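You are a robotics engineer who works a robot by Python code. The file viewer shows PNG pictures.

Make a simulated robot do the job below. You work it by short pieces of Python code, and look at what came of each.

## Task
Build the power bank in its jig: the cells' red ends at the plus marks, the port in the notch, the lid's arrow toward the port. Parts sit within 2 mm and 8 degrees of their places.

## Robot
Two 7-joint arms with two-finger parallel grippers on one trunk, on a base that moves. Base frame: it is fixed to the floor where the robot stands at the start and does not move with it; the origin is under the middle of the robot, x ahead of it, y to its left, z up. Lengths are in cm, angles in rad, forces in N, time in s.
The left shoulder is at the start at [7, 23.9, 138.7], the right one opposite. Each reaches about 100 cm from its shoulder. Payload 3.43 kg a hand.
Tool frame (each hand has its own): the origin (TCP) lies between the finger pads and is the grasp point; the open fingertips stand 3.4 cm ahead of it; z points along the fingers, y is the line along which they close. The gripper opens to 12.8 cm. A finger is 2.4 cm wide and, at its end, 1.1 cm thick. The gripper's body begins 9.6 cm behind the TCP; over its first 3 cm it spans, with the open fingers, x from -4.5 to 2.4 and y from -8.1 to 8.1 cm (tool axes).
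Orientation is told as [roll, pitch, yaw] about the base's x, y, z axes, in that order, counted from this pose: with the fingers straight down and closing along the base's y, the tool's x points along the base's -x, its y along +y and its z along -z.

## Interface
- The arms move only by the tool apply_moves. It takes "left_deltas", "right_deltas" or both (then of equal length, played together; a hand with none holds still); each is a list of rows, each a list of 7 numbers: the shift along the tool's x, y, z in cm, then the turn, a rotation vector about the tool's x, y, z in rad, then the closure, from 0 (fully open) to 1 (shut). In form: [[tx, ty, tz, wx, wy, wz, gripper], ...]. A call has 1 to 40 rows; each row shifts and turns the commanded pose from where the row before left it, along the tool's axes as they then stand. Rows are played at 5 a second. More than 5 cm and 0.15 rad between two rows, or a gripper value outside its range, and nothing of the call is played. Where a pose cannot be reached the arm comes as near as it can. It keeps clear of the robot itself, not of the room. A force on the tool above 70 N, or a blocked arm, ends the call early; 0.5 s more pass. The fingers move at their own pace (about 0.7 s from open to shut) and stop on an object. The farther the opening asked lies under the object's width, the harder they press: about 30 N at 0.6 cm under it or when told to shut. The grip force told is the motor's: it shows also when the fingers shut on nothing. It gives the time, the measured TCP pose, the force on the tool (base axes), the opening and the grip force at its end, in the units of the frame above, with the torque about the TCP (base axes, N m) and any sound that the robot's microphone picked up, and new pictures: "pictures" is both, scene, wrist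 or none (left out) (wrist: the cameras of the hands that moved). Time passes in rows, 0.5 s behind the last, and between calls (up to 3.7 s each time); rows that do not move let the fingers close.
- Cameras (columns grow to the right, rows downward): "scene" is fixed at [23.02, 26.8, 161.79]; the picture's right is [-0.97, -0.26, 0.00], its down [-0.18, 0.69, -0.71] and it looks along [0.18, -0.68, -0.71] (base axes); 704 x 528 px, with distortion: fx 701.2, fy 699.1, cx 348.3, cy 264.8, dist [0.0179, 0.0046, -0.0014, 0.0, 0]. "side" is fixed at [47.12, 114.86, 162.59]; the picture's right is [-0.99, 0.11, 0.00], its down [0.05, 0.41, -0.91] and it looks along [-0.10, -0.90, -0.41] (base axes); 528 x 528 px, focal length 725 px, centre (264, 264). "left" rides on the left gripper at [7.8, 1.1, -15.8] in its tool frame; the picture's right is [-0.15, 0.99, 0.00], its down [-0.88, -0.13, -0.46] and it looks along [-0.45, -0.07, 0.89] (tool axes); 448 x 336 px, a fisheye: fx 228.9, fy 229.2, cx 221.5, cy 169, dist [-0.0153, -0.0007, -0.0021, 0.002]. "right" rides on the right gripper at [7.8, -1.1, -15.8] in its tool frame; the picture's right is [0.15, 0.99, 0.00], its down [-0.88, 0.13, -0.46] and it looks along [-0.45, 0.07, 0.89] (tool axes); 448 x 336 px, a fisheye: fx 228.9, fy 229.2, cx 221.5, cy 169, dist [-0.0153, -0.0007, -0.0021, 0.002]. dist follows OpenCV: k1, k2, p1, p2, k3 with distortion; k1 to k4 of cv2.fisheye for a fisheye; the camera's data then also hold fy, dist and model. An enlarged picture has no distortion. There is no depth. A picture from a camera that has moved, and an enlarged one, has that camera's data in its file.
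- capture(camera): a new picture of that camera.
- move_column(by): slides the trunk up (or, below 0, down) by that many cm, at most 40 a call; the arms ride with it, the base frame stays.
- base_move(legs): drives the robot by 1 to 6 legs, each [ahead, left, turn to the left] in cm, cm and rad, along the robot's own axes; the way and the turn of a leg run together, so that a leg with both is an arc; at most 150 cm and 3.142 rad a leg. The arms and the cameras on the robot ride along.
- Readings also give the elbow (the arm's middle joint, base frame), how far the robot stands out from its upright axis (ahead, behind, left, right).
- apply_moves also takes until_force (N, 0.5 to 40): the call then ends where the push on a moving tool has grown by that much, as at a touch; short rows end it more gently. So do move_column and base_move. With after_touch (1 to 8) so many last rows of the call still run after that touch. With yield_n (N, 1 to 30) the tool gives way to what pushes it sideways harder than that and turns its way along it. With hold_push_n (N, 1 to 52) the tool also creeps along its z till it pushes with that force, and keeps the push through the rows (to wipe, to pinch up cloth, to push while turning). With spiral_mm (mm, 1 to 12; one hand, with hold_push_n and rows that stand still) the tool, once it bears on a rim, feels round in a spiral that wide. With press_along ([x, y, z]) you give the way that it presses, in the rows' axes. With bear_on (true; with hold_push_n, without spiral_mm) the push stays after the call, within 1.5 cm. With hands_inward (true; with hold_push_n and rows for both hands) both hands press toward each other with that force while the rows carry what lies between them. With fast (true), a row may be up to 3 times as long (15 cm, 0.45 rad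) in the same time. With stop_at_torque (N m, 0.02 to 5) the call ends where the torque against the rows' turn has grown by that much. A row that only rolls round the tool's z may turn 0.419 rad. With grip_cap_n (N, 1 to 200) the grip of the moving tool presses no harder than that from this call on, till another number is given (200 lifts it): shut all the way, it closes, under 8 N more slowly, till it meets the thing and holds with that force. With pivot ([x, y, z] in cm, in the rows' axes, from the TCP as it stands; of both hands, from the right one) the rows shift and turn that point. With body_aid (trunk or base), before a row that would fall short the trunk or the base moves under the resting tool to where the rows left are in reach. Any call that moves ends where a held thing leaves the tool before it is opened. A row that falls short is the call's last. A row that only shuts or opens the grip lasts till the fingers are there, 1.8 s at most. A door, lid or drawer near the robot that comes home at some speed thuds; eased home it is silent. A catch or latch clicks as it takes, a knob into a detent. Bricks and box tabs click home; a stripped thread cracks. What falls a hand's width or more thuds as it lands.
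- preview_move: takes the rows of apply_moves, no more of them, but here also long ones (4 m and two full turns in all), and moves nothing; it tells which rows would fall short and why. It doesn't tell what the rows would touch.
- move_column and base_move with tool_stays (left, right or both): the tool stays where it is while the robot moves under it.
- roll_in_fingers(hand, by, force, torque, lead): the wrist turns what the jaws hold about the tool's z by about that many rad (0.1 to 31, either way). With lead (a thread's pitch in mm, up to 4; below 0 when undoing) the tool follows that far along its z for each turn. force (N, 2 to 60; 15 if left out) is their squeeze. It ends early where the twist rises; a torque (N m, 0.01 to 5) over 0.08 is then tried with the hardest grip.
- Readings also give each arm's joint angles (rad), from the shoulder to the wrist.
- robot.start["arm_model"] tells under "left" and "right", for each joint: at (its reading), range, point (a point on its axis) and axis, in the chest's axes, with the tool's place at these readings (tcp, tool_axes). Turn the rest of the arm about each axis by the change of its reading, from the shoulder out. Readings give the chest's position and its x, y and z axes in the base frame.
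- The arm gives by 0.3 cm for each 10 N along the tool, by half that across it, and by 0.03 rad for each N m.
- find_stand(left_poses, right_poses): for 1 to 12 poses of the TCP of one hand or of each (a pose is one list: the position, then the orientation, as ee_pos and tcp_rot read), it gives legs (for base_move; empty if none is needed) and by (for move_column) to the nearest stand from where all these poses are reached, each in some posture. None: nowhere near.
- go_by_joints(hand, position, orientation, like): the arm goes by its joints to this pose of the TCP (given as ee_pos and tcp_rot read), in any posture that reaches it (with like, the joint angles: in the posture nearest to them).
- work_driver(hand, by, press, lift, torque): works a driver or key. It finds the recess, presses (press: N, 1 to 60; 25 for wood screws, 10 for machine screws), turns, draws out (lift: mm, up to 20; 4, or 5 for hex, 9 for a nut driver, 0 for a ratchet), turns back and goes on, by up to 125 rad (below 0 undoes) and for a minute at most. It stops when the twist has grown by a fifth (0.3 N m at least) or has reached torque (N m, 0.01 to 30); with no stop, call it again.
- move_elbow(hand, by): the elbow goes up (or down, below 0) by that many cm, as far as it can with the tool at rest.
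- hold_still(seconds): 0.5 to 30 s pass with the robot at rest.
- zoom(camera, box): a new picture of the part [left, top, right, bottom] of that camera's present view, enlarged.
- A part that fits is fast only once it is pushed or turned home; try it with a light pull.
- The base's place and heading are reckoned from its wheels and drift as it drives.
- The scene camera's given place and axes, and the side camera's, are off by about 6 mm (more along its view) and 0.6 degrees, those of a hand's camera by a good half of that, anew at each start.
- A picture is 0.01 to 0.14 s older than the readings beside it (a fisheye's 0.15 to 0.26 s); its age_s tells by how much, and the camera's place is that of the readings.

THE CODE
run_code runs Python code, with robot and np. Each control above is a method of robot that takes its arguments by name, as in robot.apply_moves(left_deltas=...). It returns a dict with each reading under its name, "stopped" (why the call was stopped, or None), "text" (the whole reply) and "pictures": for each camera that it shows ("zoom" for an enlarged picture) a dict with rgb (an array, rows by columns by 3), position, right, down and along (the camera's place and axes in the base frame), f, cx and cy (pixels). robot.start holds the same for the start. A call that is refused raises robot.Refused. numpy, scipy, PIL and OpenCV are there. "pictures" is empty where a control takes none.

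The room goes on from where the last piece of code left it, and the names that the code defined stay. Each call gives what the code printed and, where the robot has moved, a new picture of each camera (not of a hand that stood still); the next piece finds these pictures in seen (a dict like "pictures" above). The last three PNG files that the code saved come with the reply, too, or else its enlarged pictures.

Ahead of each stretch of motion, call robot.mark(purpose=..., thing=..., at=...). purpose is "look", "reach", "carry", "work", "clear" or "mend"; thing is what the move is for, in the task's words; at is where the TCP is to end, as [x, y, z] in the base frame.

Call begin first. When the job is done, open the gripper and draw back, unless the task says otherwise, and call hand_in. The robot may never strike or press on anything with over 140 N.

Request:
begin()

```text
The code runs in /workdir/runs/start0.
time: 0.0
left_ee_pos: [44.13, -2.23, 116.48]
left_tcp_rot: [0.0, 0.002, 0.001]
left_force: [0.1, 0.9, 0.2]
left_ft_torque: [0.0, 0.02, 0.04]
left_gripper_width: 12.81
left_grip_force: 0.0
left_joint angles: [1.536, 0.25, -1.489, 2.084, -1.567, 1.651, -1.309]
left_elbow: [49.08, 31.36, 137.35]
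right_ee_pos: [36.79, -55.42, 116.81]
right_tcp_rot: [0.001, 0.002, -0.002]
right_force: [-0.3, 0.0, 0.4]
right_ft_torque: [0.0, 0.0, 0.0]
right_gripper_width: 12.81
right_grip_force: 0.0
right_joint angles: [0.182, 1.988, -0.49, 2.15, 1.782, -1.115, 0.389]
right_elbow: [7.12, -63.65, 155.01]
trunk travel left (down, up): [-86.7, 7.3]
robot x, y, heading: [0.06, 0.19, 0.004]
stands out: [56.2, 29.9, 37.8, 72.1]
chest position: [0.37, -0.33, 138.62]
chest axes: [[1.0, 0.0, -0.003], [0.0, 1.0, 0.002], [0.003, -0.002, 1.0]]
at 0 s; pictures: scene, right, left, side
```

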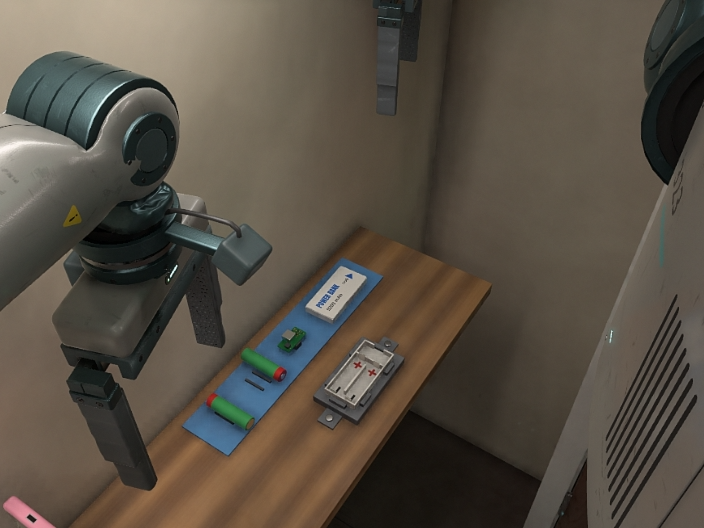

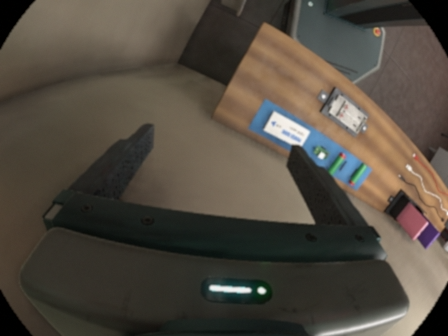

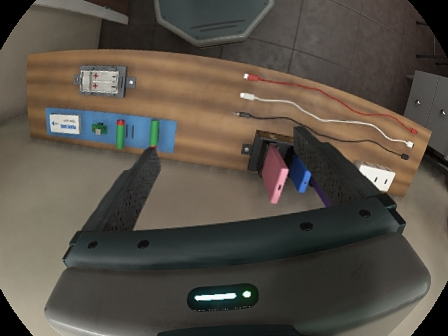

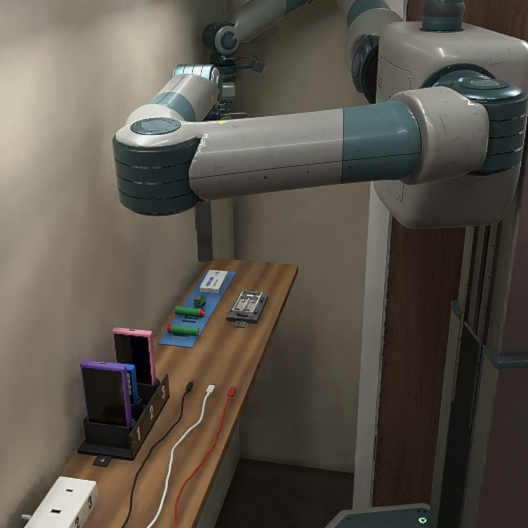

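```python
from PIL import Image
import cv2
print(robot.start.keys())
for k,v in robot.start['pictures'].items():
    print(k,{a:(b if a!='rgb' else b.shape) for a,b in v.items()})
def Z(cam,box,name):
    r=robot.zoom(camera=cam,box=box)
    p=r['pictures']['zoom']
    Image.fromarray(p['rgb']).save(name+'.png')
    return p
z1=Z('scene',[300,325,420,435],'z1')
z2=Z('scene',[270,250,390,360],'z2')
z3=Z('scene',[180,335,310,460],'z3')
print({a:(b if a!='rgb' else b.shape) for a,b in z1.items()})
print(robot.start['arm_model'])
```

```text
dict_keys(['stopped', 'text', 'time', 'left_ee_pos', 'left_tcp_rot', 'left_force', 'left_ft_torque', 'left_gripper_width', 'left_grip_force', 'left_joint angles', 'left_elbow', 'right_ee_pos', 'right_tcp_rot', 'right_force', 'right_ft_torque', 'right_gripper_width', 'right_grip_force', 'right_joint angles', 'right_elbow', 'trunk travel left (down, up)', 'robot x, y, heading', 'stands out', 'chest position', 'chest axes', 'pictures', 'arm_model'])
scene {'position': array([ 23.02,  26.8 , 161.79]), 'right': array([-0.9664, -0.2572,  0.    ]), 'down': array([-0.1823,  0.685 , -0.7054]), 'along': array([ 0.1814, -0.6816, -0.7088]), 'f': 701.2, 'cx': 348.3, 'cy': 264.8, 'fy': 699.1, 'dist': array([ 0.0179,  0.0046, -0.0014,  0.    ,  0.    ]), 'model': 'radial', 'age_s': 0.078, 'rgb': (528, 704, 3)}
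right {'position': array([ 29.04, -56.5 , 132.86]), 'right': array([-0.145 ,  0.9894,  0.001 ]), 'down': array([0.8815, 0.1287, 0.4543]), 'along': array([ 0.4494,  0.0667, -0.8908]), 'f': 228.9, 'cx': 221.5, 'cy': 169.0, 'fy': 229.2, 'dist': array([-0.0153, -0.0007, -0.0021,  0.002 ]), 'model': 'fisheye', 'age_s': 0.237, 'rgb': (336, 448, 3)}
left {'position': array([ 36.38,  -1.1 , 132.19]), 'right': array([1.458e-01, 9.893e-01, 1.000e-04]), 'down': array([ 0.8803, -0.1298,  0.4564]), 'along': array([ 0.4516, -0.0664, -0.8898]), 'f': 228.9, 'cx': 221.5, 'cy': 169.0, 'fy': 229.2, 'dist': array([-0.0153, -0.0007, -0.0021,  0.002 ]), 'model': 'fisheye', 'age_s': 0.233, 'rgb': (336, 448, 3)}
side {'position': array([ 47.12, 114.86, 162.59]), 'right': array([-0.9935,  0.1142,  0.    ]), 'down': array([ 0.0474,  0.4123, -0.9098]), 'along': array([-0.1039, -0.9039, -0.415 ]), 'f': 725.3, 'cx': 264.0, 'cy': 264.0, 'age_s': 0.068, 'rgb': (528, 528, 3)}
{'position': array([ 23.02,  26.8 , 161.79]), 'right': array([-0.9664, -0.2572,  0.    ]), 'down': array([-0.1823,  0.685 , -0.7054]), 'along': array([ 0.1814, -0.6816, -0.7088]), 'f': 3336.3, 'cx': 296.3, 'cy': -287.3, 'age_s': 0.078, 'rgb': (525, 704, 3)}
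{'left': {'at': [1.53554, 0.24923, -1.48842, 2.08322, -1.56678, 1.65056, -1.30812], 'range': [[-1.15192, 2.96706], [-0.40143, 2.56563], [-2.56563, 2.56563], [0.03491, 2.51327], [-2.86234, 2.86234], [-2.00713, 2.00713], [-3.00197, 3.00197]], 'point': [[6.58, 16.6, 0.02], [6.58, 24.22, 0.01], [19.03, 27.39, -0.4], [48.89, 31.63, -1.1], [49.26, 20.42, -0.18], [43.34, -1.61, 1.69], [43.37, -1.64, -3.81]], 'axis': [[0.0, -1.0, 0.002], [0.0322, 0.002, 0.9995], [-0.9686, -0.2465, 0.0317], [-0.0118, -0.0817, -0.9966], [0.2585, 0.9625, -0.082], [0.9659, -0.2589, 0.0059], [-0.0051, 0.0038, 1.0]], 'slides': [False, False, False, False, False, False, False], 'tcp': [43.46, -1.7, -21.91], 'tool_axes': [[-1.0, -0.0007, -0.0051], [-0.0007, 1.0, -0.0038], [0.0051, -0.0038, -1.0]]}, 'right': {'at': [0.18204, 1.98845, -0.48974, 2.15007, 1.78198, -1.11527, 0.38956], 'range': [[-1.15192, 2.96706], [-0.40143, 2.56563], [-2.56563, 2.56563], [0.03491, 2.51327], [-2.86234, 2.86234], [-2.00713, 2.00713], [-3.00197, 3.00197]], 'point': [[6.58, -16.06, 0.09], [6.58, -23.67, 0.1], [5.62, -35.41, 5.25], [6.47, -63.42, 16.41], [16.93, -62.59, 12.34], [36.0, -54.82, 2.34], [36.02, -54.83, -3.16]], 'axis': [[0.0, -1.0, 0.002], [-0.9829, -0.0004, -0.184], [-0.0747, -0.9132, 0.4005], [0.3139, 0.3597, 0.8787], [0.833, 0.3398, -0.4367], [0.3797, -0.9251, 0.0045], [0.005, -0.0028, -1.0]], 'slides': [False, False, False, False, False, False, False], 'tcp': [36.12, -54.88, -21.25], 'tool_axes': [[-1.0, 0.0, -0.005], [0.0, 1.0, -0.0028], [0.005, -0.0028, -1.0]]}}
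at 0 s; pictures: z1.png, z2.png, z3.png
```

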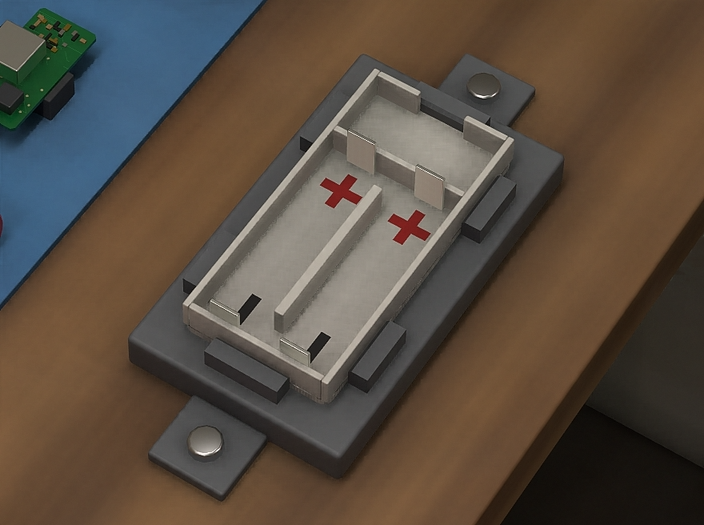

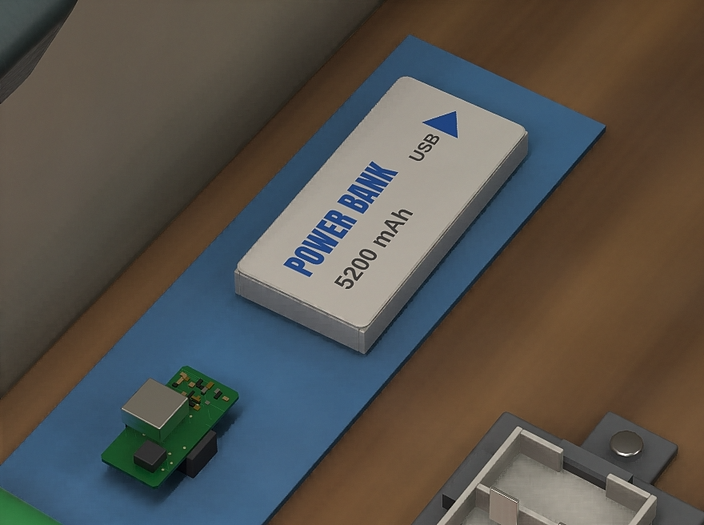

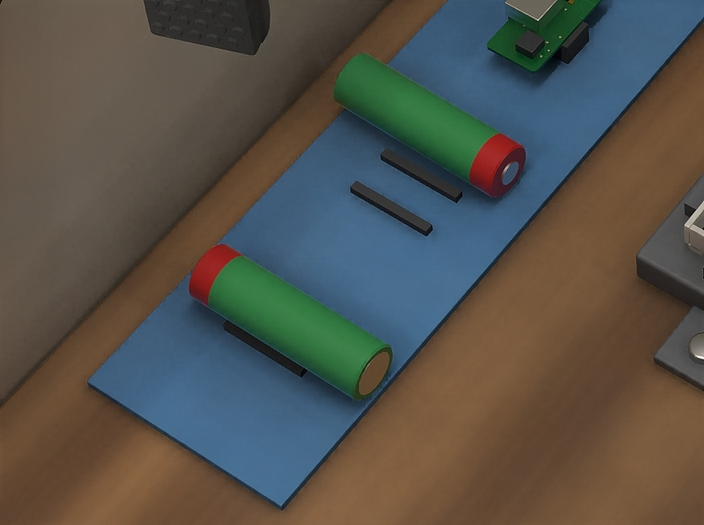

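```python
z4=Z('side',[215,280,280,335],'z4')
z5=Z('side',[155,262,245,352],'z5')
z6=Z('scene',[268,315,318,360],'z6')
for z in (z4,z5,z6): print(z['f'],z['cx'],z['cy'],z['rgb'].shape)
```

```text
5891.9 398.0 -89.4 (528, 528, 3)
4255.3 639.5 11.7 (528, 528, 3)
8149.6 994.3 -585.1 (525, 704, 3)
at 0 s; pictures: z4.png, z5.png, z6.png
```

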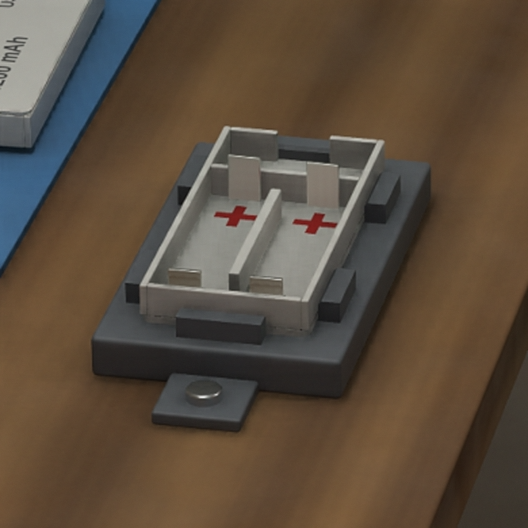

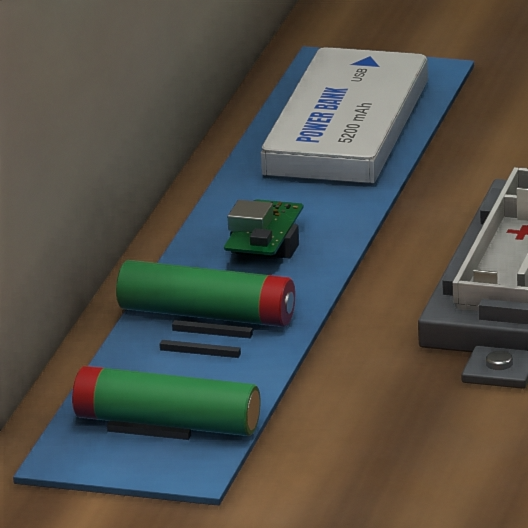

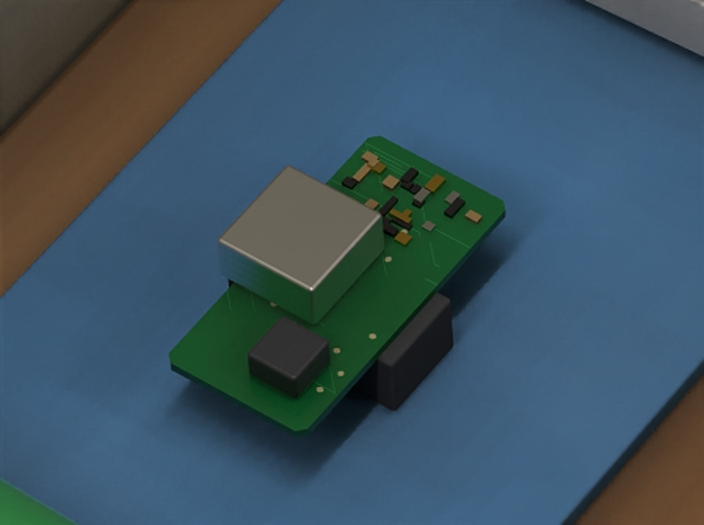

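```python
z7=Z('left',[65,50,145,110],'z7')
z8=Z('left',[40,95,180,165],'z8')
z9=Z('right',[245,75,385,200],'z9')
for z in (z7,z8,z9): print({a:(b if a!='rgb' else b.shape) for a,b in z.items()})
```

```text
{'position': array([ 36.38,  -1.1 , 132.19]), 'right': array([1.458e-01, 9.893e-01, 1.000e-04]), 'down': array([ 0.8803, -0.1298,  0.4564]), 'along': array([ 0.4516, -0.0664, -0.8898]), 'f': 764.9, 'cx': 720.8, 'cy': 602.6, 'age_s': 0.233, 'rgb': (448, 448, 3)}
{'position': array([ 36.38,  -1.1 , 132.19]), 'right': array([1.458e-01, 9.893e-01, 1.000e-04]), 'down': array([ 0.8803, -0.1298,  0.4564]), 'along': array([ 0.4516, -0.0664, -0.8898]), 'f': 493.7, 'cx': 538.3, 'cy': 337.8, 'age_s': 0.233, 'rgb': (448, 448, 3)}
{'position': array([ 29.04, -56.5 , 132.86]), 'right': array([-0.145 ,  0.9894,  0.001 ]), 'down': array([0.8815, 0.1287, 0.4543]), 'along': array([ 0.4494,  0.0667, -0.8908]), 'f': 526.9, 'cx': -54.9, 'cy': 323.9, 'age_s': 0.237, 'rgb': (448, 448, 3)}
at 0 s; pictures: z7.png, z8.png, z9.png
```

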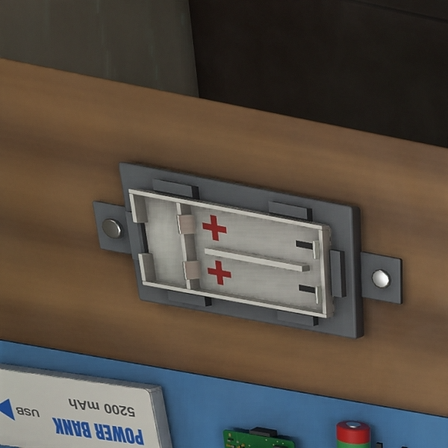

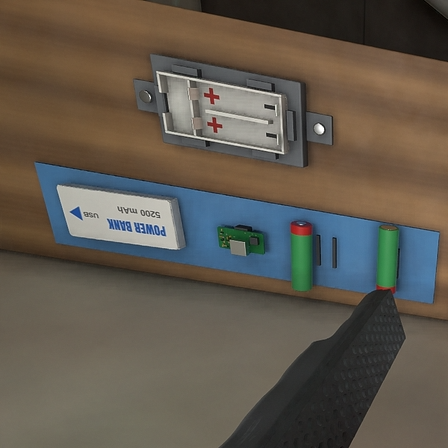

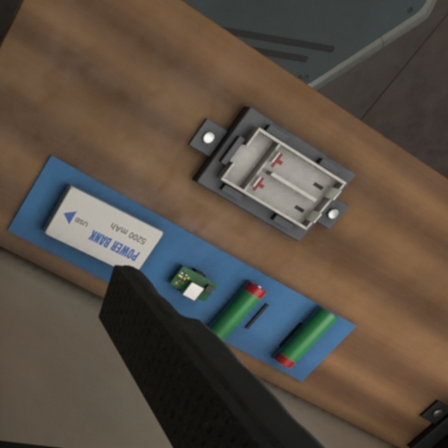

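```python
def ray(p,u,v):
    if p.get('model')=='fisheye':
        K=np.array([[p['f'],0,p['cx']],[0,p['fy'],p['cy']],[0,0,1]])
        x,y=cv2.fisheye.undistortPoints(np.array([[[u,v]]],float),K,np.array(p['dist'],float))[0,0]
    elif p.get('model')=='radial':
        K=np.array([[p['f'],0,p['cx']],[0,p['fy'],p['cy']],[0,0,1]])
        x,y=cv2.undistortPoints(np.array([[[u,v]]],float),K,np.array(p['dist'],float))[0,0]
    else:
        x=(u-p['cx'])/p['f']; y=(v-p['cy'])/p.get('fy',p['f'])
    d=x*p['right']+y*p['down']+p['along']
    return np.array(p['position'],float), d/np.linalg.norm(d)
def tri(obs):
    A=np.zeros((3,3));b=np.zeros(3);rs=[ray(*o) for o in obs]
    for o,d in rs:
        M=np.eye(3)-np.outer(d,d);A+=M;b+=M@o
    X=np.linalg.solve(A,b)
    return X,[round(float(np.linalg.norm(np.cross(X-o,d))),2) for o,d in rs]
def onz(p,u,v,z):
    o,d=ray(p,u,v);return o+d*(z-o[2])/d[2]
def proj(p,X):
    X=np.atleast_2d(np.array(X,float))-p['position']
    c=np.stack([X@p['right'],X@p['down'],X@p['along']],1)
    if p.get('model')=='fisheye':
        K=np.array([[p['f'],0,p['cx']],[0,p['fy'],p['cy']],[0,0,1]])
        return cv2.fisheye.projectPoints(c[None],np.zeros(3),np.zeros(3),K,np.array(p['dist'],float))[0].reshape(-1,2)
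    if p.get('model')=='radial':
        K=np.array([[p['f'],0,p['cx']],[0,p['fy'],p['cy']],[0,0,1]])
        return cv2.projectPoints(c,np.zeros(3),np.zeros(3),K,np.array(p['dist'],float))[0].reshape(-1,2)
    return np.stack([p['cx']+p['f']*c[:,0]/c[:,2],p['cy']+p.get('fy',p['f'])*c[:,1]/c[:,2]],1)
np.set_printoptions(precision=2,suppress=True)
pts={
'screwN':[(z1,205,440),(z4,203,390),(z7,381,278),(z9,333,214)],
'screwF':[(z1,484,85),(z7,111,228),(z9,208,137)],
'plusA(far from robot)':[(z1,341,191),(z4,236,216),(z7,219,272)],
'plusB':[(z1,409,227),(z4,315,224),(z7,214,227)],
'c_x+y+':[(z1,183,305),(z4,140,286),(z7,327,317),(z9,309,229)],
'c_x-y+':[(z1,327,384),(z4,307,298),(z7,324,225),(z9,346,182)],
'c_x-y-':[(z1,514,139),(z4,384,141),(z7,129,189),(z9,259,127)],
'c_x+y-':[(z1,376,69),(z4,225,127),(z7,143,284),(z9,220,178)],
'mat1':[(z3,88,383),(z5,14,481),(z8,433,303),(z9,302,381)],
'mat2':[(z3,283,506),(z5,220,499),(z8,440,233),(z9,354,325)],
'mat3':[(z2,606,126),(z5,474,61),(z8,35,163),(z9,52,156)],
'mat4':[(z2,411,36),(z5,304,46),(z8,56,243),(z9,9,229)],
}
for k,o in pts.items(): print(k,*tri(o))
```

```text
screwN [ 36.99 -19.89  86.56] [1.06, 0.62, 0.19, 0.59]
screwF [ 32.56 -33.45  85.92] [0.89, 0.46, 0.64]
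plusA(far from robot) [ 35.53 -26.76  88.75] [0.64, 0.26, 0.59]
plusB [ 33.47 -26.11  88.71] [0.65, 0.29, 0.59]
c_x+y+ [ 38.37 -22.69  88.27] [1.06, 0.58, 0.23, 0.65]
c_x-y+ [ 34.07 -21.34  88.22] [1.07, 0.71, 0.08, 0.68]
c_x-y- [ 31.04 -30.45  88.19] [1.11, 0.65, 0.12, 0.68]
c_x+y- [ 35.34 -31.95  88.1 ] [1.12, 0.67, 0.13, 0.69]
mat1 [ 54.4  -14.2   86.05] [1.03, 0.55, 0.33, 0.5]
mat2 [ 47.36 -11.93  86.06] [1.01, 0.67, 0.19, 0.58]
mat3 [ 35.91 -45.93  86.22] [1.15, 0.67, 0.14, 0.69]
mat4 [ 42.88 -48.29  86.18] [1.19, 0.66, 0.19, 0.78]
at 0 s; pictures: none, as the robot has not moved
```

```python
za=Z('scene',[318,370,368,410],'za')
zb=Z('scene',[345,335,400,378],'zb')
zc=Z('left',[76,58,124,102],'zc')
for z in (za,zb,zc): print(z['f'],z['cx'],z['cy'],z['rgb'].shape)
```

```text
9168.2 421.2 -1379.8 (525, 704, 3)
8531.8 57.5 -856.7 (525, 704, 3)
1241.4 1032.5 817.8 (448, 448, 3)
at 0 s; pictures: za.png, zb.png, zc.png
```

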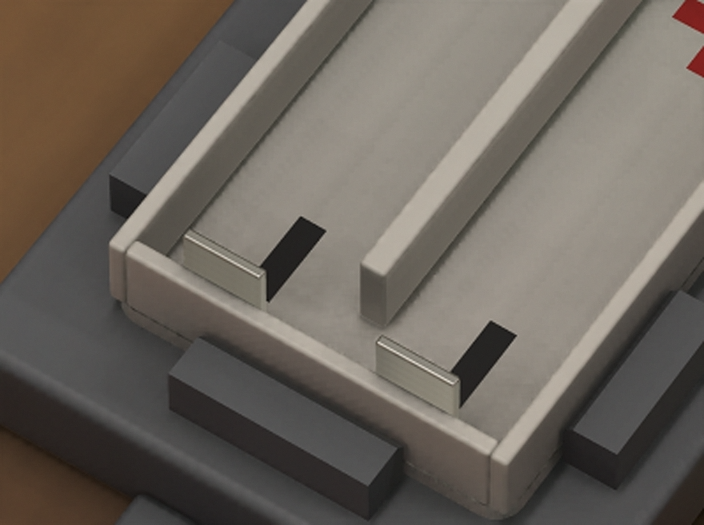

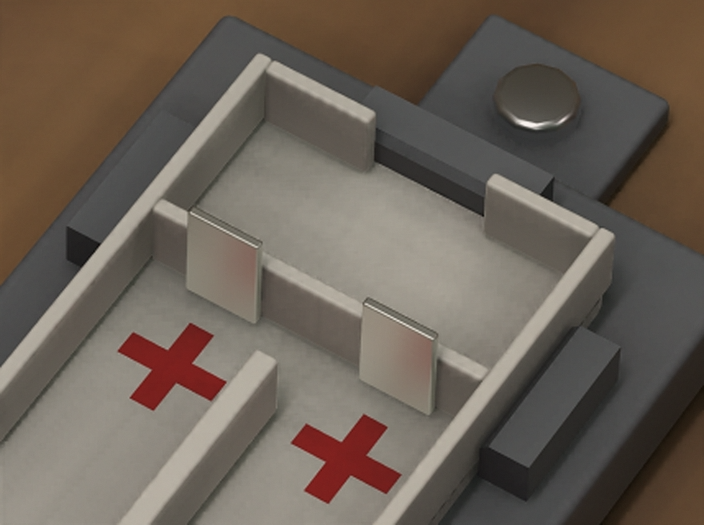

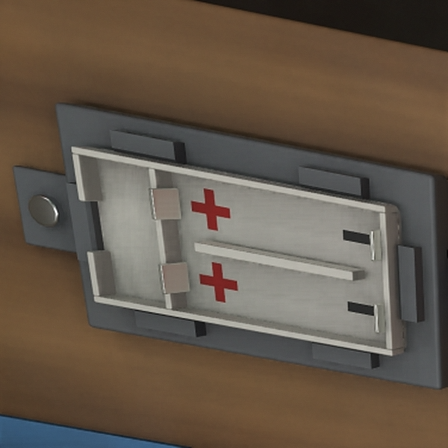

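```python
zf1=Z('scene',[90,420,190,500],'zf1')
zf2=Z('scene',[160,280,260,360],'zf2')
zf3=Z('scene',[345,50,445,130],'zf3')
S0=robot.start['pictures']
```

```text
at 0 s; pictures: zf1.png, zf2.png, zf3.png
```

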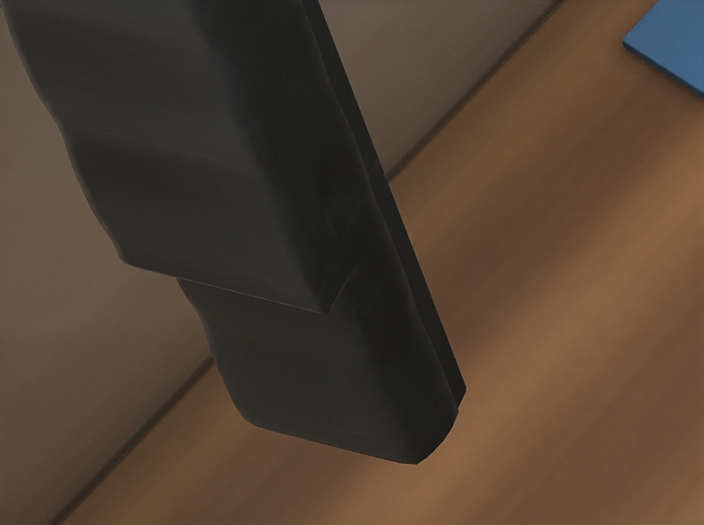

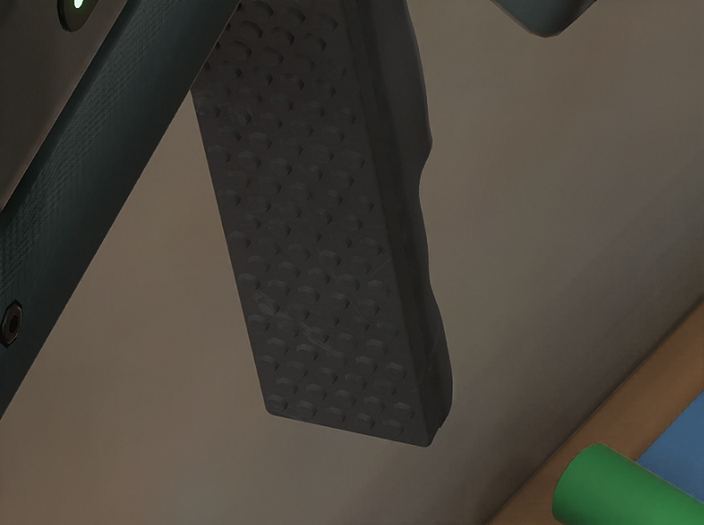

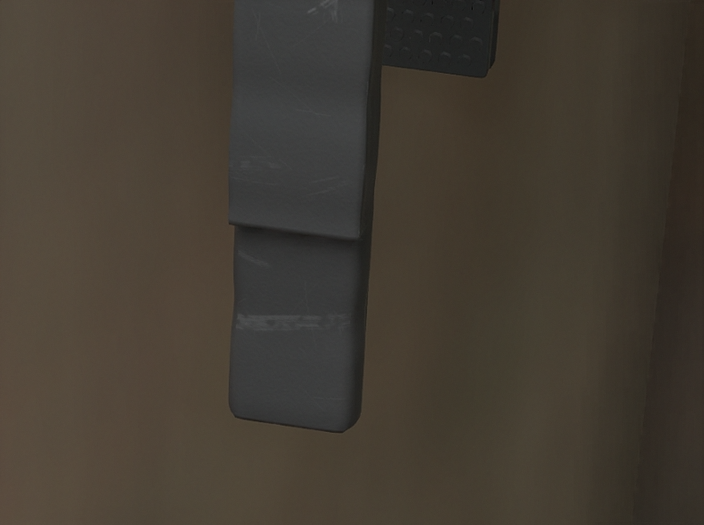

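```python
zf4=Z('left',[110,115,190,195],'zf4')
zf5=Z('left',[270,105,350,185],'zf5')
zf6=Z('side',[165,195,245,275],'zf6')
```

```text
at 0 s; pictures: zf4.png, zf5.png, zf6.png
```

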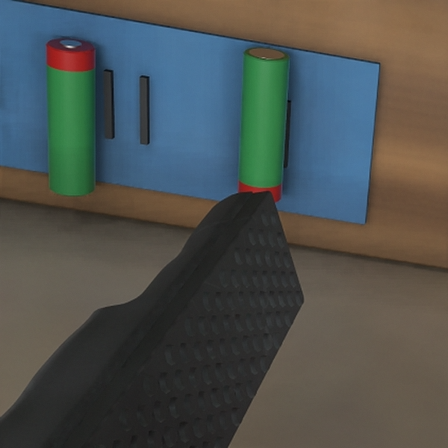

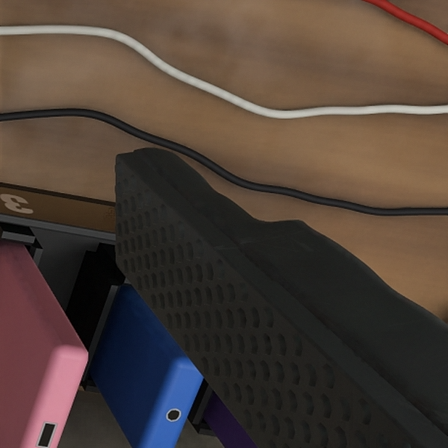

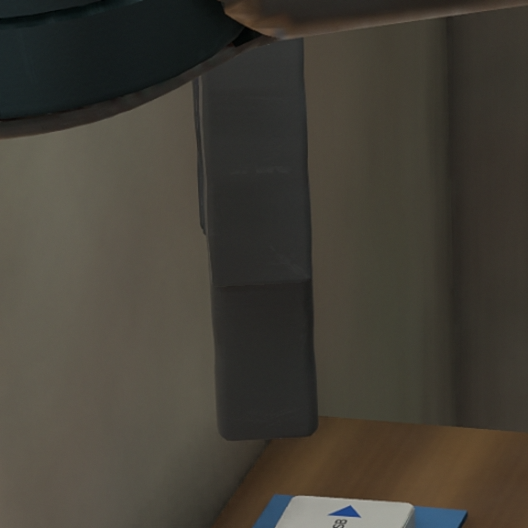

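```python
from scipy.spatial.transform import Rotation as Rot
from scipy.optimize import least_squares
R0=np.diag([-1.,1,-1])
def Rtool(rpy): return Rot.from_euler('xyz',rpy).as_matrix()@R0
def pose(r,h): return np.array(r[h+'_ee_pos'],float),Rtool(r[h+'_tcp_rot'])
PL=pose(robot.start,'left');PR=pose(robot.start,'right')
for z in (z1,z2,z3,z6,za,zb,zf1,zf2,zf3): z['cam']='scene'
for z in (z4,z5,zf6): z['cam']='side'
for z in (z7,z8,zc,zf4,zf5): z['cam']='left'
z9['cam']='right'
for k in S0: S0[k]['cam']=k
CAMS=['scene','side','left','right']
cal={c:np.zeros(6) for c in CAMS}
def corr(p,c=None):
    c=(cal if c is None else c)[p['cam']]
    A=np.stack([p['right'],p['down'],p['along']],1)
    A2=A@Rot.from_rotvec(c[3:]).as_matrix()
    q=dict(p);q['position']=p['position']+A@c[:3];q['right'],q['down'],q['along']=A2.T
    return q
def TP(P,x): return P[0]+P[1]@np.array(x,float)
known=[(zf2,267,413,TP(PL,[-1.2,-6.4,3.4])),(zf2,430,447,TP(PL,[1.2,-6.4,3.4])),(zf1,466,392,TP(PL,[1.2,6.4,3.4])),
(zf3,487,77,TP(PR,[1.2,-6.4,3.4])),(zf4,271,192,TP(PL,[1.2,-6.4,3.4])),(zf4,304,301,TP(PL,[-1.2,-6.4,3.4])),
(zf5,117,154,TP(PL,[1.2,6.4,3.4])),(zf5,117,263,TP(PL,[-1.2,6.4,3.4])),(zf6,268,438,TP(PL,[0,7.3,3.4])),
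(z9,114,266,TP(PR,[1.2,6.4,3.4])),(z9,99,316,TP(PR,[-1.2,6.4,3.4]))]
for p,u,v,X in known: print(p['cam'],(u,v),proj(p,X)[0])
pts['c_x+y+']=[(za,109,241),(z4,140,286),(zc,406,353),(z9,309,229)]
pts['c_x-y+']=[(za,508,463),(z4,307,298),(zc,399,208),(z9,346,182)]
pts['c_x-y-']=[(zb,614,233),(z4,384,141),(zc,72,147),(z9,259,127)]
pts['c_x+y-']=[(zb,259,53),(z4,225,127),(zc,95,301),(z9,220,178)]
pts['plusA(far from robot)']=[(zb,172,366),(z4,236,216),(zc,218,282)]
pts['plusB']=[(zb,346,459),(z4,315,224),(zc,210,209)]
def BA(pts,known,verbose=True):
    names=list(pts)
    X0=np.array([tri([(corr(p),u,v) for p,u,v in pts[n]])[0] for n in names])
    def f(x):
        c={k:x[6*i:6*i+6] for i,k in enumerate(CAMS)}
        X=x[24:].reshape(-1,3);res=[]
        cache={}
        def C(p):
            if id(p) not in cache: cache[id(p)]=corr(p,c)
            return cache[id(p)]
        for n,Xn in zip(names,X):
            for p,u,v in pts[n]:
                d=np.linalg.norm(Xn-p['position'])
                res+=list((proj(C(p),Xn)[0]-[u,v])/p['f']*abs((Xn-p['position'])@p['along'])/0.05)
        for p,u,v,Xn in known:
            res+=list((proj(C(p),Xn)[0]-[u,v])/p['f']*abs((Xn-p['position'])@p['along'])/0.08)
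        for k in CAMS:
            s=1 if k in('scene','side') else .55
            res+=list(c[k][:3]/(np.array([.5,.5,.9])*s))+list(c[k][3:]/(0.008*s))
        return np.array(res)
    x0=np.concatenate([cal[k] for k in CAMS]+[X0.ravel()])
    s=least_squares(f,x0,loss='soft_l1')
    for i,k in enumerate(CAMS): cal[k]=s.x[6*i:6*i+6]
    cov=np.linalg.inv(s.jac.T@s.jac);sd=np.sqrt(np.diag(cov))
    if verbose:
        for k in CAMS: print(k,cal[k][:3],np.degrees(cal[k][3:]))
        for i,n in enumerate(names): print(n,*tri([(corr(p),u,v) for p,u,v in pts[n]]),'sd',sd[24+3*i:27+3*i])
        for p,u,v,X in known:
            o,d=ray(corr(p),u,v);print(p['cam'],round(np.linalg.norm(np.cross(X-o,d)),2),end='; ')
    return dict(zip(names,s.x[24:].reshape(-1,3)))
W=BA(pts,known)
```

```text
scene (267, 413) [345.44 340.65]
scene (430, 447) [509.97 375.61]
scene (466, 392) [562.89 287.84]
scene (487, 77) [552.43  39.96]
left (271, 192) [250.35 193.76]
left (304, 301) [286.15 307.41]
left (117, 154) [100.77 159.65]
left (117, 263) [101.27 273.8 ]
side (268, 438) [272.59 440.87]
right (114, 266) [108.43 270.88]
right (99, 316) [ 91.83 324.46]
scene [ 0.55 -0.86  0.36] [0.03 0.46 0.22]
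side [ 0.27 -0.19  0.24] [-0.21 -0.09  0.7 ]
left [-0.35  0.16 -0.11] [ 0.11 -0.07  0.36]
right [-0.26  0.29  0.05] [-0.1   0.12  0.02]
screwN [ 36.84 -20.39  86.6 ] [0.01, 0.02, 0.05, 0.04] sd [0.1  0.09 0.14]
screwF [ 32.24 -33.87  86.55] [0.02, 0.03, 0.01] sd [0.1  0.09 0.14]
plusA(far from robot) [ 35.2  -28.63  87.33] [0.02, 0.0, 0.02] sd [0.1  0.12 0.16]
plusB [ 33.09 -27.93  87.3 ] [0.02, 0.01, 0.02] sd [0.1  0.12 0.17]
c_x+y+ [ 38.22 -23.09  88.29] [0.17, 0.05, 0.23, 0.07] sd [0.09 0.09 0.14]
c_x-y+ [ 33.94 -21.74  88.22] [0.12, 0.15, 0.28, 0.11] sd [0.1  0.09 0.14]
c_x-y- [ 30.83 -30.91  88.19] [0.02, 0.01, 0.02, 0.02] sd [0.1  0.09 0.13]
c_x+y- [ 35.14 -32.43  88.14] [0.03, 0.02, 0.01, 0.02] sd [0.09 0.09 0.13]
mat1 [ 54.25 -14.82  86.2 ] [0.01, 0.05, 0.09, 0.06] sd [0.11 0.1  0.17]
mat2 [ 47.24 -12.5   86.17] [0.05, 0.07, 0.08, 0.05] sd [0.11 0.1  0.17]
mat3 [ 35.65 -46.39  86.24] [0.04, 0.04, 0.04, 0.04] sd [0.1  0.12 0.16]
mat4 [ 42.59 -48.75  86.28] [0.03, 0.02, 0.06, 0.07] sd [0.11 0.13 0.17]
scene 0.04; scene 0.02; scene 0.15; scene 0.03; left 0.04; left 0.07; left 0.03; left 0.06; side 0.06; right 0.13; right 0.07;
at 0 s; pictures: none, as the robot has not moved
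```

```python
pts['c_x+y+']=[(za,109,241),(z4,140,286),(zc,392,354),(z9,309,229)]
pts['c_x-y+']=[(za,508,463),(z4,307,298),(zc,386,206),(z9,346,182)]
W=BA(pts,known,False)
th=np.radians(18.9)
O=(W['screwN']+W['screwF'])/2;O[2]=0
EB=np.array([np.cos(th),-np.sin(th),0]);EA=np.array([np.sin(th),np.cos(th),0]);EZ=np.array([0,0,1.])
def J(X): X=np.array(X)-O; return np.array([X@EB,X@EA,X[2]])
def B(b,a,z): return O+b*EB+a*EA+z*EZ
def T(*obs):
    X,r=tri([(corr(p),u,v) for p,u,v in obs]);return J(X),r
def ON(p,u,v,z): return J(onz(corr(p),u,v,z))
print(O)
for n in W: print(n,J(W[n]))
print('minusA top +b',T((za,185,232),(z4,168,270),(zc,376,333)))
print('minusA top -b',T((za,264,274),(z4,201,272),(zc,375,304)))
print('minusB top +b',T((za,379,338),(z4,249,277),(zc,373,260)))
print('minusB top -b',T((za,458,379),(z4,282,279),(zc,372,230)))
print('plusA top +b',T((zb,190,208),(z4,229,154),(zc,160,290)))
print('plusA top -b',T((zb,262,241),(z4,260,157),(zc,158,262)))
print('plusB top +b',T((zb,366,299),(z4,308,162),(zc,152,217)))
print('plusB top -b',T((zb,437,332),(z4,338,164),(zc,149,187)))
print('div top near',T((za,373,268),(z4,235,275),(zc,356,275)))
print('div top far',T((zb,268,354),(z4,276,189),(zc,195,246)))
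print('notch +b inner',T((zb,369,121),(z4,277,132),(zc,89,251)))
print('notch -b inner',T((zb,487,179),(z4,331,138),(zc,82,199)))
print('floor: notch +b',ON(zb,368,171,87.31),'plusA foot',ON(zb,257,323,87.31),ON(zb,187,288,87.31),'plusB foot',ON(zb,431,415,87.31),'rib foot',ON(zb,156,259,87.31),'corner',ON(zb,267,121,87.31))
print('div foot',ON(za,362,316,87.31),ON(za,385,327,87.31))
print('rib top',T((zb,157,205),(z4,211,167),(zc,170,308)))
print('jig top corner',T((z1,128,338),(z4,92,339),(zc,442,386)))
print('lid',T((z2,235,270),(z5,261,150),(z8,178,249)),T((z2,364,332),(z5,373,159),(z8,170,197)),T((z2,529,130),(z5,428,55),(z8,55,184)),T((z2,402,73),(z5,320,47),(z8,69,236)))
print('port top',T((z6,220,240),(z5,227,215),(z8,246,256)),T((z6,312,289),(z5,263,218),(z8,245,241)),T((z6,382,214),(z5,273,202),(z8,230,239)),T((z6,290,166),(z5,238,200),(z8,232,254)))
print('board',T((z6,167,360),(z5,223,248),(z8,265,255)),T((z6,302,431),(z5,277,252),(z8,263,231)),T((z6,509,205),(z5,304,204),(z8,218,225)))
```

```text
[ 34.55 -27.16   0.  ]
screwN [-0.    7.12 86.58]
screwF [ 0.   -7.12 86.54]
plusA(far from robot) [ 1.1  -1.19 87.33]
plusB [-1.12 -1.21 87.29]
c_x+y+ [ 2.19  4.88 88.35]
c_x-y+ [-2.3   4.78 88.22]
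c_x-y- [-2.28 -4.77 88.18]
c_x+y- [ 2.28 -4.81 88.13]
mat1 [14.64 18.04 86.19]
mat2 [ 7.28 17.94 86.13]
mat3 [  7.28 -17.85  86.23]
mat4 [ 14.61 -17.84  86.28]
minusA top +b (array([ 1.56,  4.5 , 88.61]), [0.02, 0.01, 0.02])
minusA top -b (array([ 0.65,  4.53, 88.66]), [0.0, 0.0, 0.01])
minusB top +b (array([-0.67,  4.53, 88.64]), [0.01, 0.01, 0.01])
minusB top -b (array([-1.57,  4.55, 88.69]), [0.03, 0.0, 0.03])
plusA top +b (array([ 1.5 , -2.22, 88.71]), [0.06, 0.02, 0.08])
plusA top -b (array([ 0.63, -2.23, 88.69]), [0.03, 0.02, 0.04])
plusB top +b (array([-0.71, -2.24, 88.66]), [0.03, 0.01, 0.03])
plusB top -b (array([-1.57, -2.23, 88.68]), [0.03, 0.01, 0.03])
div top near (array([-0.06,  3.72, 88.23]), [0.06, 0.02, 0.05])
div top far (array([-0.03, -1.29, 88.23]), [0.01, 0.0, 0.01])
notch +b inner (array([ 0.72, -4.61, 88.26]), [0.03, 0.0, 0.04])
notch -b inner (array([-0.79, -4.63, 88.22]), [0.04, 0.03, 0.02])
floor: notch +b [ 0.74 -4.62 87.31] plusA foot [ 0.65 -2.19 87.31] [ 1.54 -2.17 87.31] plusB foot [-1.57 -2.18 87.31] rib foot [ 2.04 -2.31 87.31] corner [ 2.05 -4.6  87.31]
div foot [ 0.1   3.64 87.31] [-0.15  3.63 87.31]
rib top (array([ 2.07, -2.37, 88.17]), [0.01, 0.01, 0.02])
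jig top corner (array([ 3.27,  5.94, 87.13]), [0.03, 0.04, 0.06])
lid (array([12.74, -5.61, 87.56]), [0.04, 0.04, 0.06]) (array([ 8.06, -5.61, 87.61]), [0.07, 0.13, 0.2]) (array([  8.49, -15.3 ,  87.59]), [0.04, 0.02, 0.05]) (array([ 13.14, -15.2 ,  87.61]), [0.06, 0.03, 0.06])
port top (array([12.15,  0.75, 87.96]), [0.02, 0.05, 0.03]) (array([10.71,  0.81, 88.03]), [0.04, 0.03, 0.07]) (array([10.73, -0.54, 88.03]), [0.02, 0.02, 0.04]) (array([12.14, -0.56, 87.96]), [0.04, 0.02, 0.04])
board (array([11.96,  2.13, 87.3 ]), [0.04, 0.01, 0.03]) (array([ 9.78,  2.18, 87.4 ]), [0.14, 0.04, 0.15]) (array([ 9.89, -1.89, 87.33]), [0.05, 0.05, 0.09])
at 0 s; pictures: none, as the robot has not moved
```

```python
print('table back edge',ON(z3,0,405,86.0),ON(z3,385,0,86.0),ON(z2,380,3,86.0))
print('wall foot',ON(S0['right'],180,63,0),ON(S0['right'],227,85,0),ON(S0['right'],210,3,0))
print('table corners',ON(S0['scene'],361,227,86),ON(S0['scene'],492,284,86))
def Z(cam,box,name):
    r=robot.zoom(camera=cam,box=[int(round(x)) for x in box])
    p=r['pictures']['zoom'];p['cam']=cam
    Image.fromarray(p['rgb']).save(name+'.png')
    return p
zl=Z('scene',[296,260,376,326],'zl')
zm=Z('scene',[196,340,296,436],'zm')
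zw=Z('right',[150,10,290,150],'zw')
```

```text
table back edge [16.41 19.96 86.  ] [16.59  1.67 86.  ] [ 16.46 -18.77  86.  ]
wall foot [ 15.78 -50.06   0.  ] [ 15.64 -20.09   0.  ] [-23.72 -51.08   0.  ]
table corners [ 16.17 -25.6   86.  ] [ -6.98 -25.66  86.  ]
at 0 s; pictures: zl.png, zm.png, zw.png
```

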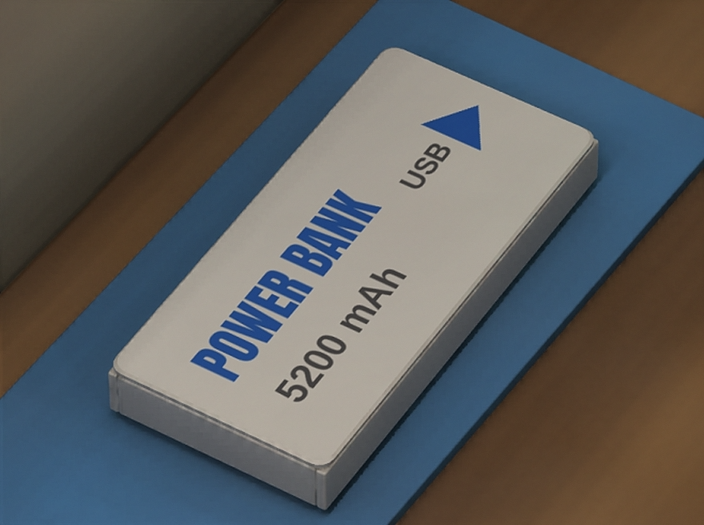

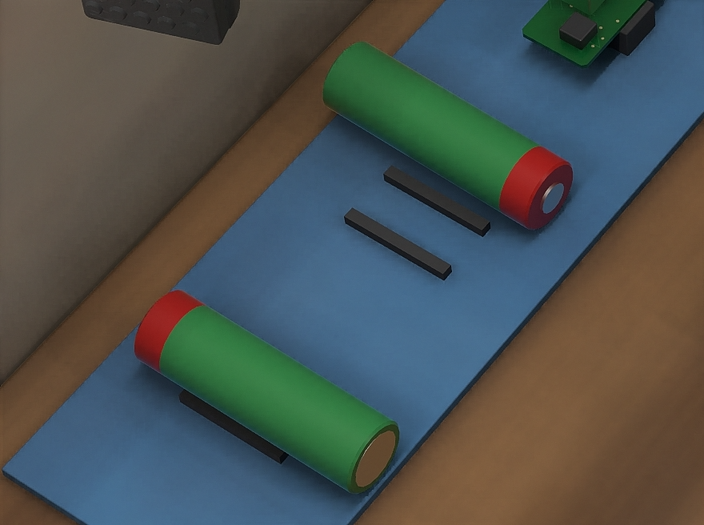

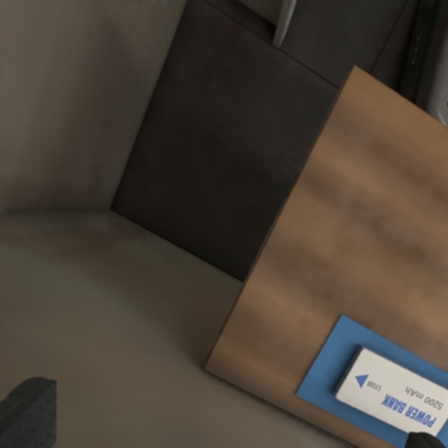

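```python
print(ON(zw,111,210,0),ON(zw,243,281,0),ON(zw,186,0,0),ON(zw,204,369,86),ON(zw,354,66,86))
zg1=Z('scene',[0,40,330,500],'zg1')
zg2=Z('side',[160,0,300,140],'zg2')
zg3=Z('scene',[330,0,520,270],'zg3')
print(J(robot.start['right_elbow']),J(robot.start['left_elbow']),J(PR[0]),J(PL[0]))
```

```text
[ 16.43 -51.2    0.  ] [ 16.13 -19.83   0.  ] [-21.89 -51.8    0.  ] [ 16.37 -25.82  86.  ] [ -6.8 -25.9  86. ]
[-14.13 -43.4  155.01] [ -5.21  60.08 137.35] [ 11.28 -26.01 116.81] [  0.99  26.69 116.48]
at 0 s; pictures: zg1.png, zg2.png, zg3.png
```

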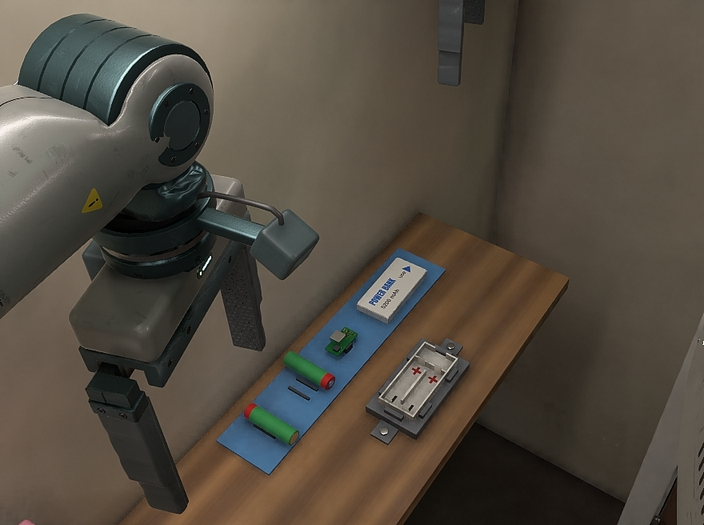

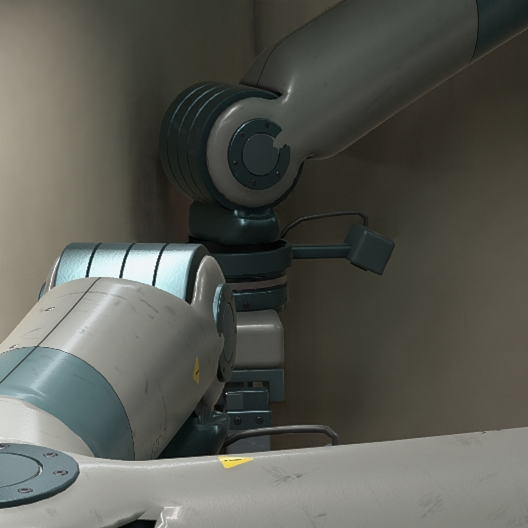

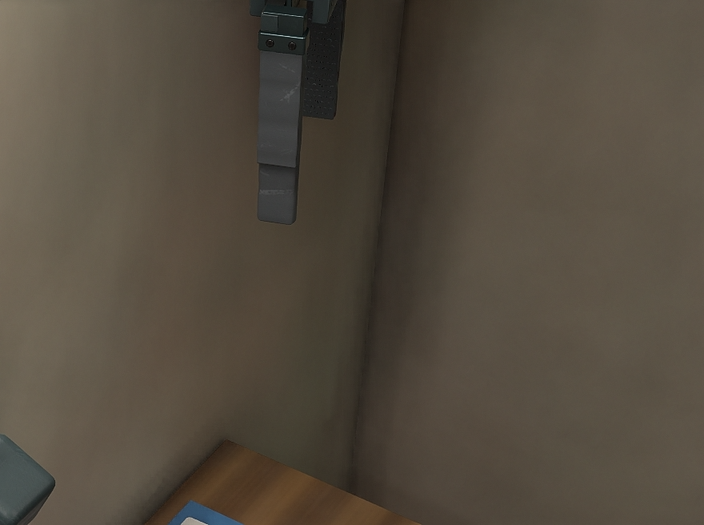

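```python
def cellmask(p):
    hsv=cv2.cvtColor(p['rgb'],cv2.COLOR_RGB2HSV).astype(int)
    g=(hsv[...,0]>45)&(hsv[...,0]<88)&(hsv[...,1]>70)
    r=((hsv[...,0]<6)|(hsv[...,0]>160))&(hsv[...,1]>110)
    return (g|r).astype(np.uint8)
def hull_at(p,u,v,extra=None):
    m=cellmask(p);m=cv2.morphologyEx(m,cv2.MORPH_CLOSE,np.ones((5,5),np.uint8))
    n,l=cv2.connectedComponents(m);k=l[v,u]
    P=np.argwhere(l==k)[:,::-1].astype(np.float32)
    return cv2.convexHull(P)[:,0]
def cylpts(c,yaw,pitch,L,r):
    d=np.array([np.cos(yaw)*np.cos(pitch),np.sin(yaw)*np.cos(pitch),np.sin(pitch)]);e=np.array([-np.sin(yaw),np.cos(yaw),0]);g=np.cross(d,e)
    t=np.linspace(0,2*np.pi,90)[:,None]
    P=np.concatenate([np.array(c)+s*L/2*d+r*(np.cos(t)*e+np.sin(t)*g) for s in(-1,1)])
    return BB(P)
def BB(P): P=np.atleast_2d(P); return O+P[:,:1]*EB+P[:,1:2]*EA+P[:,2:]*EZ
DIRS=np.stack([np.cos(np.linspace(0,2*np.pi,72,endpoint=False)),np.sin(np.linspace(0,2*np.pi,72,endpoint=False))])
def fitcell(views,x0):
    H=[(corr(p),(hull_at(p,u,v)@DIRS).max(0)+0.5) for p,u,v in views]
    def f(x):
        P=cylpts(x[:3],x[3],0,x[4],x[5])
        return np.concatenate([((proj(p,P)@DIRS).max(0)-h)/p['f']*((P[0]-p['position'])@p['along']) for p,h in H])
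    s=least_squares(f,x0,loss='soft_l1',f_scale=0.03);return s.x,np.std(s.fun)
np.set_printoptions(precision=3,suppress=True)
c1=fitcell([(zm,260,390),(z5,160,400),(z9,310,333)],[11,14,87.1,0,6.5,.9]);print(c1)
c2=fitcell([(zm,430,125),(z5,190,290),(zf4,72,130)],[11,5,87.1,0,6.5,.9]);print(c2)
print(T((zm,553,198),(z5,290,301),(zf4,70,43)),T((zm,376,458),(z5,252,410),(zf4,266,53)))
print('lid skirt top',[ON(zl,*q,87.45) for q in [(108,373),(327,475),(599,141)]],'bottom',[ON(zl,*q,86.22) for q in [(110,409),(326,511),(598,177)]])
```

```text
(array([10.529, 13.531, 87.286, -0.003,  6.342,  0.868]), np.float64(0.04904884865893458))
(array([11.61 ,  5.509, 87.241, -0.025,  6.285,  0.884]), np.float64(0.0407880271119282))
(array([ 8.278,  5.621, 87.26 ]), [0.04, 0.02, 0.03]) (array([ 7.326, 13.505, 87.203]), [0.04, 0.05, 0.04])
lid skirt top [array([12.777, -5.569, 87.45 ]), array([ 8.169, -5.754, 87.45 ]), array([  8.524, -15.28 ,  87.45 ])] bottom [array([12.917, -5.741, 86.22 ]), array([ 8.315, -5.91 , 86.22 ]), array([  8.646, -15.49 ,  86.22 ])]
at 0 s; pictures: none, as the robot has not moved
```

```python
def overlay(p,curves,name,scale=2,crop=None):
    im=cv2.resize(p['rgb'],None,fx=scale,fy=scale,interpolation=cv2.INTER_CUBIC)
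    im=(255*(im/255.)**0.7).astype(np.uint8)
    q=corr(p)
    for P in curves:
        uv=(proj(q,P)+.5)*scale-.5
        cv2.polylines(im,[np.round(uv*16).astype(np.int32)],False,(255,255,0),1,cv2.LINE_AA,4)
    if crop: im=im[crop[1]*scale:crop[3]*scale,crop[0]*scale:crop[2]*scale]
    Image.fromarray(im).save(name+'.png')
def cylc(x):
    P=cylpts(x[:3],x[3],0,x[4],x[5]);return [P[:90],P[90:]]
for p,n in((zm,'o1'),(z5,'o2'),(zf4,'o3')):
    overlay(p,cylc(c1[0])+cylc(c2[0]),n)
```

```text
at 0 s; pictures: o1.png, o2.png, o3.png
```

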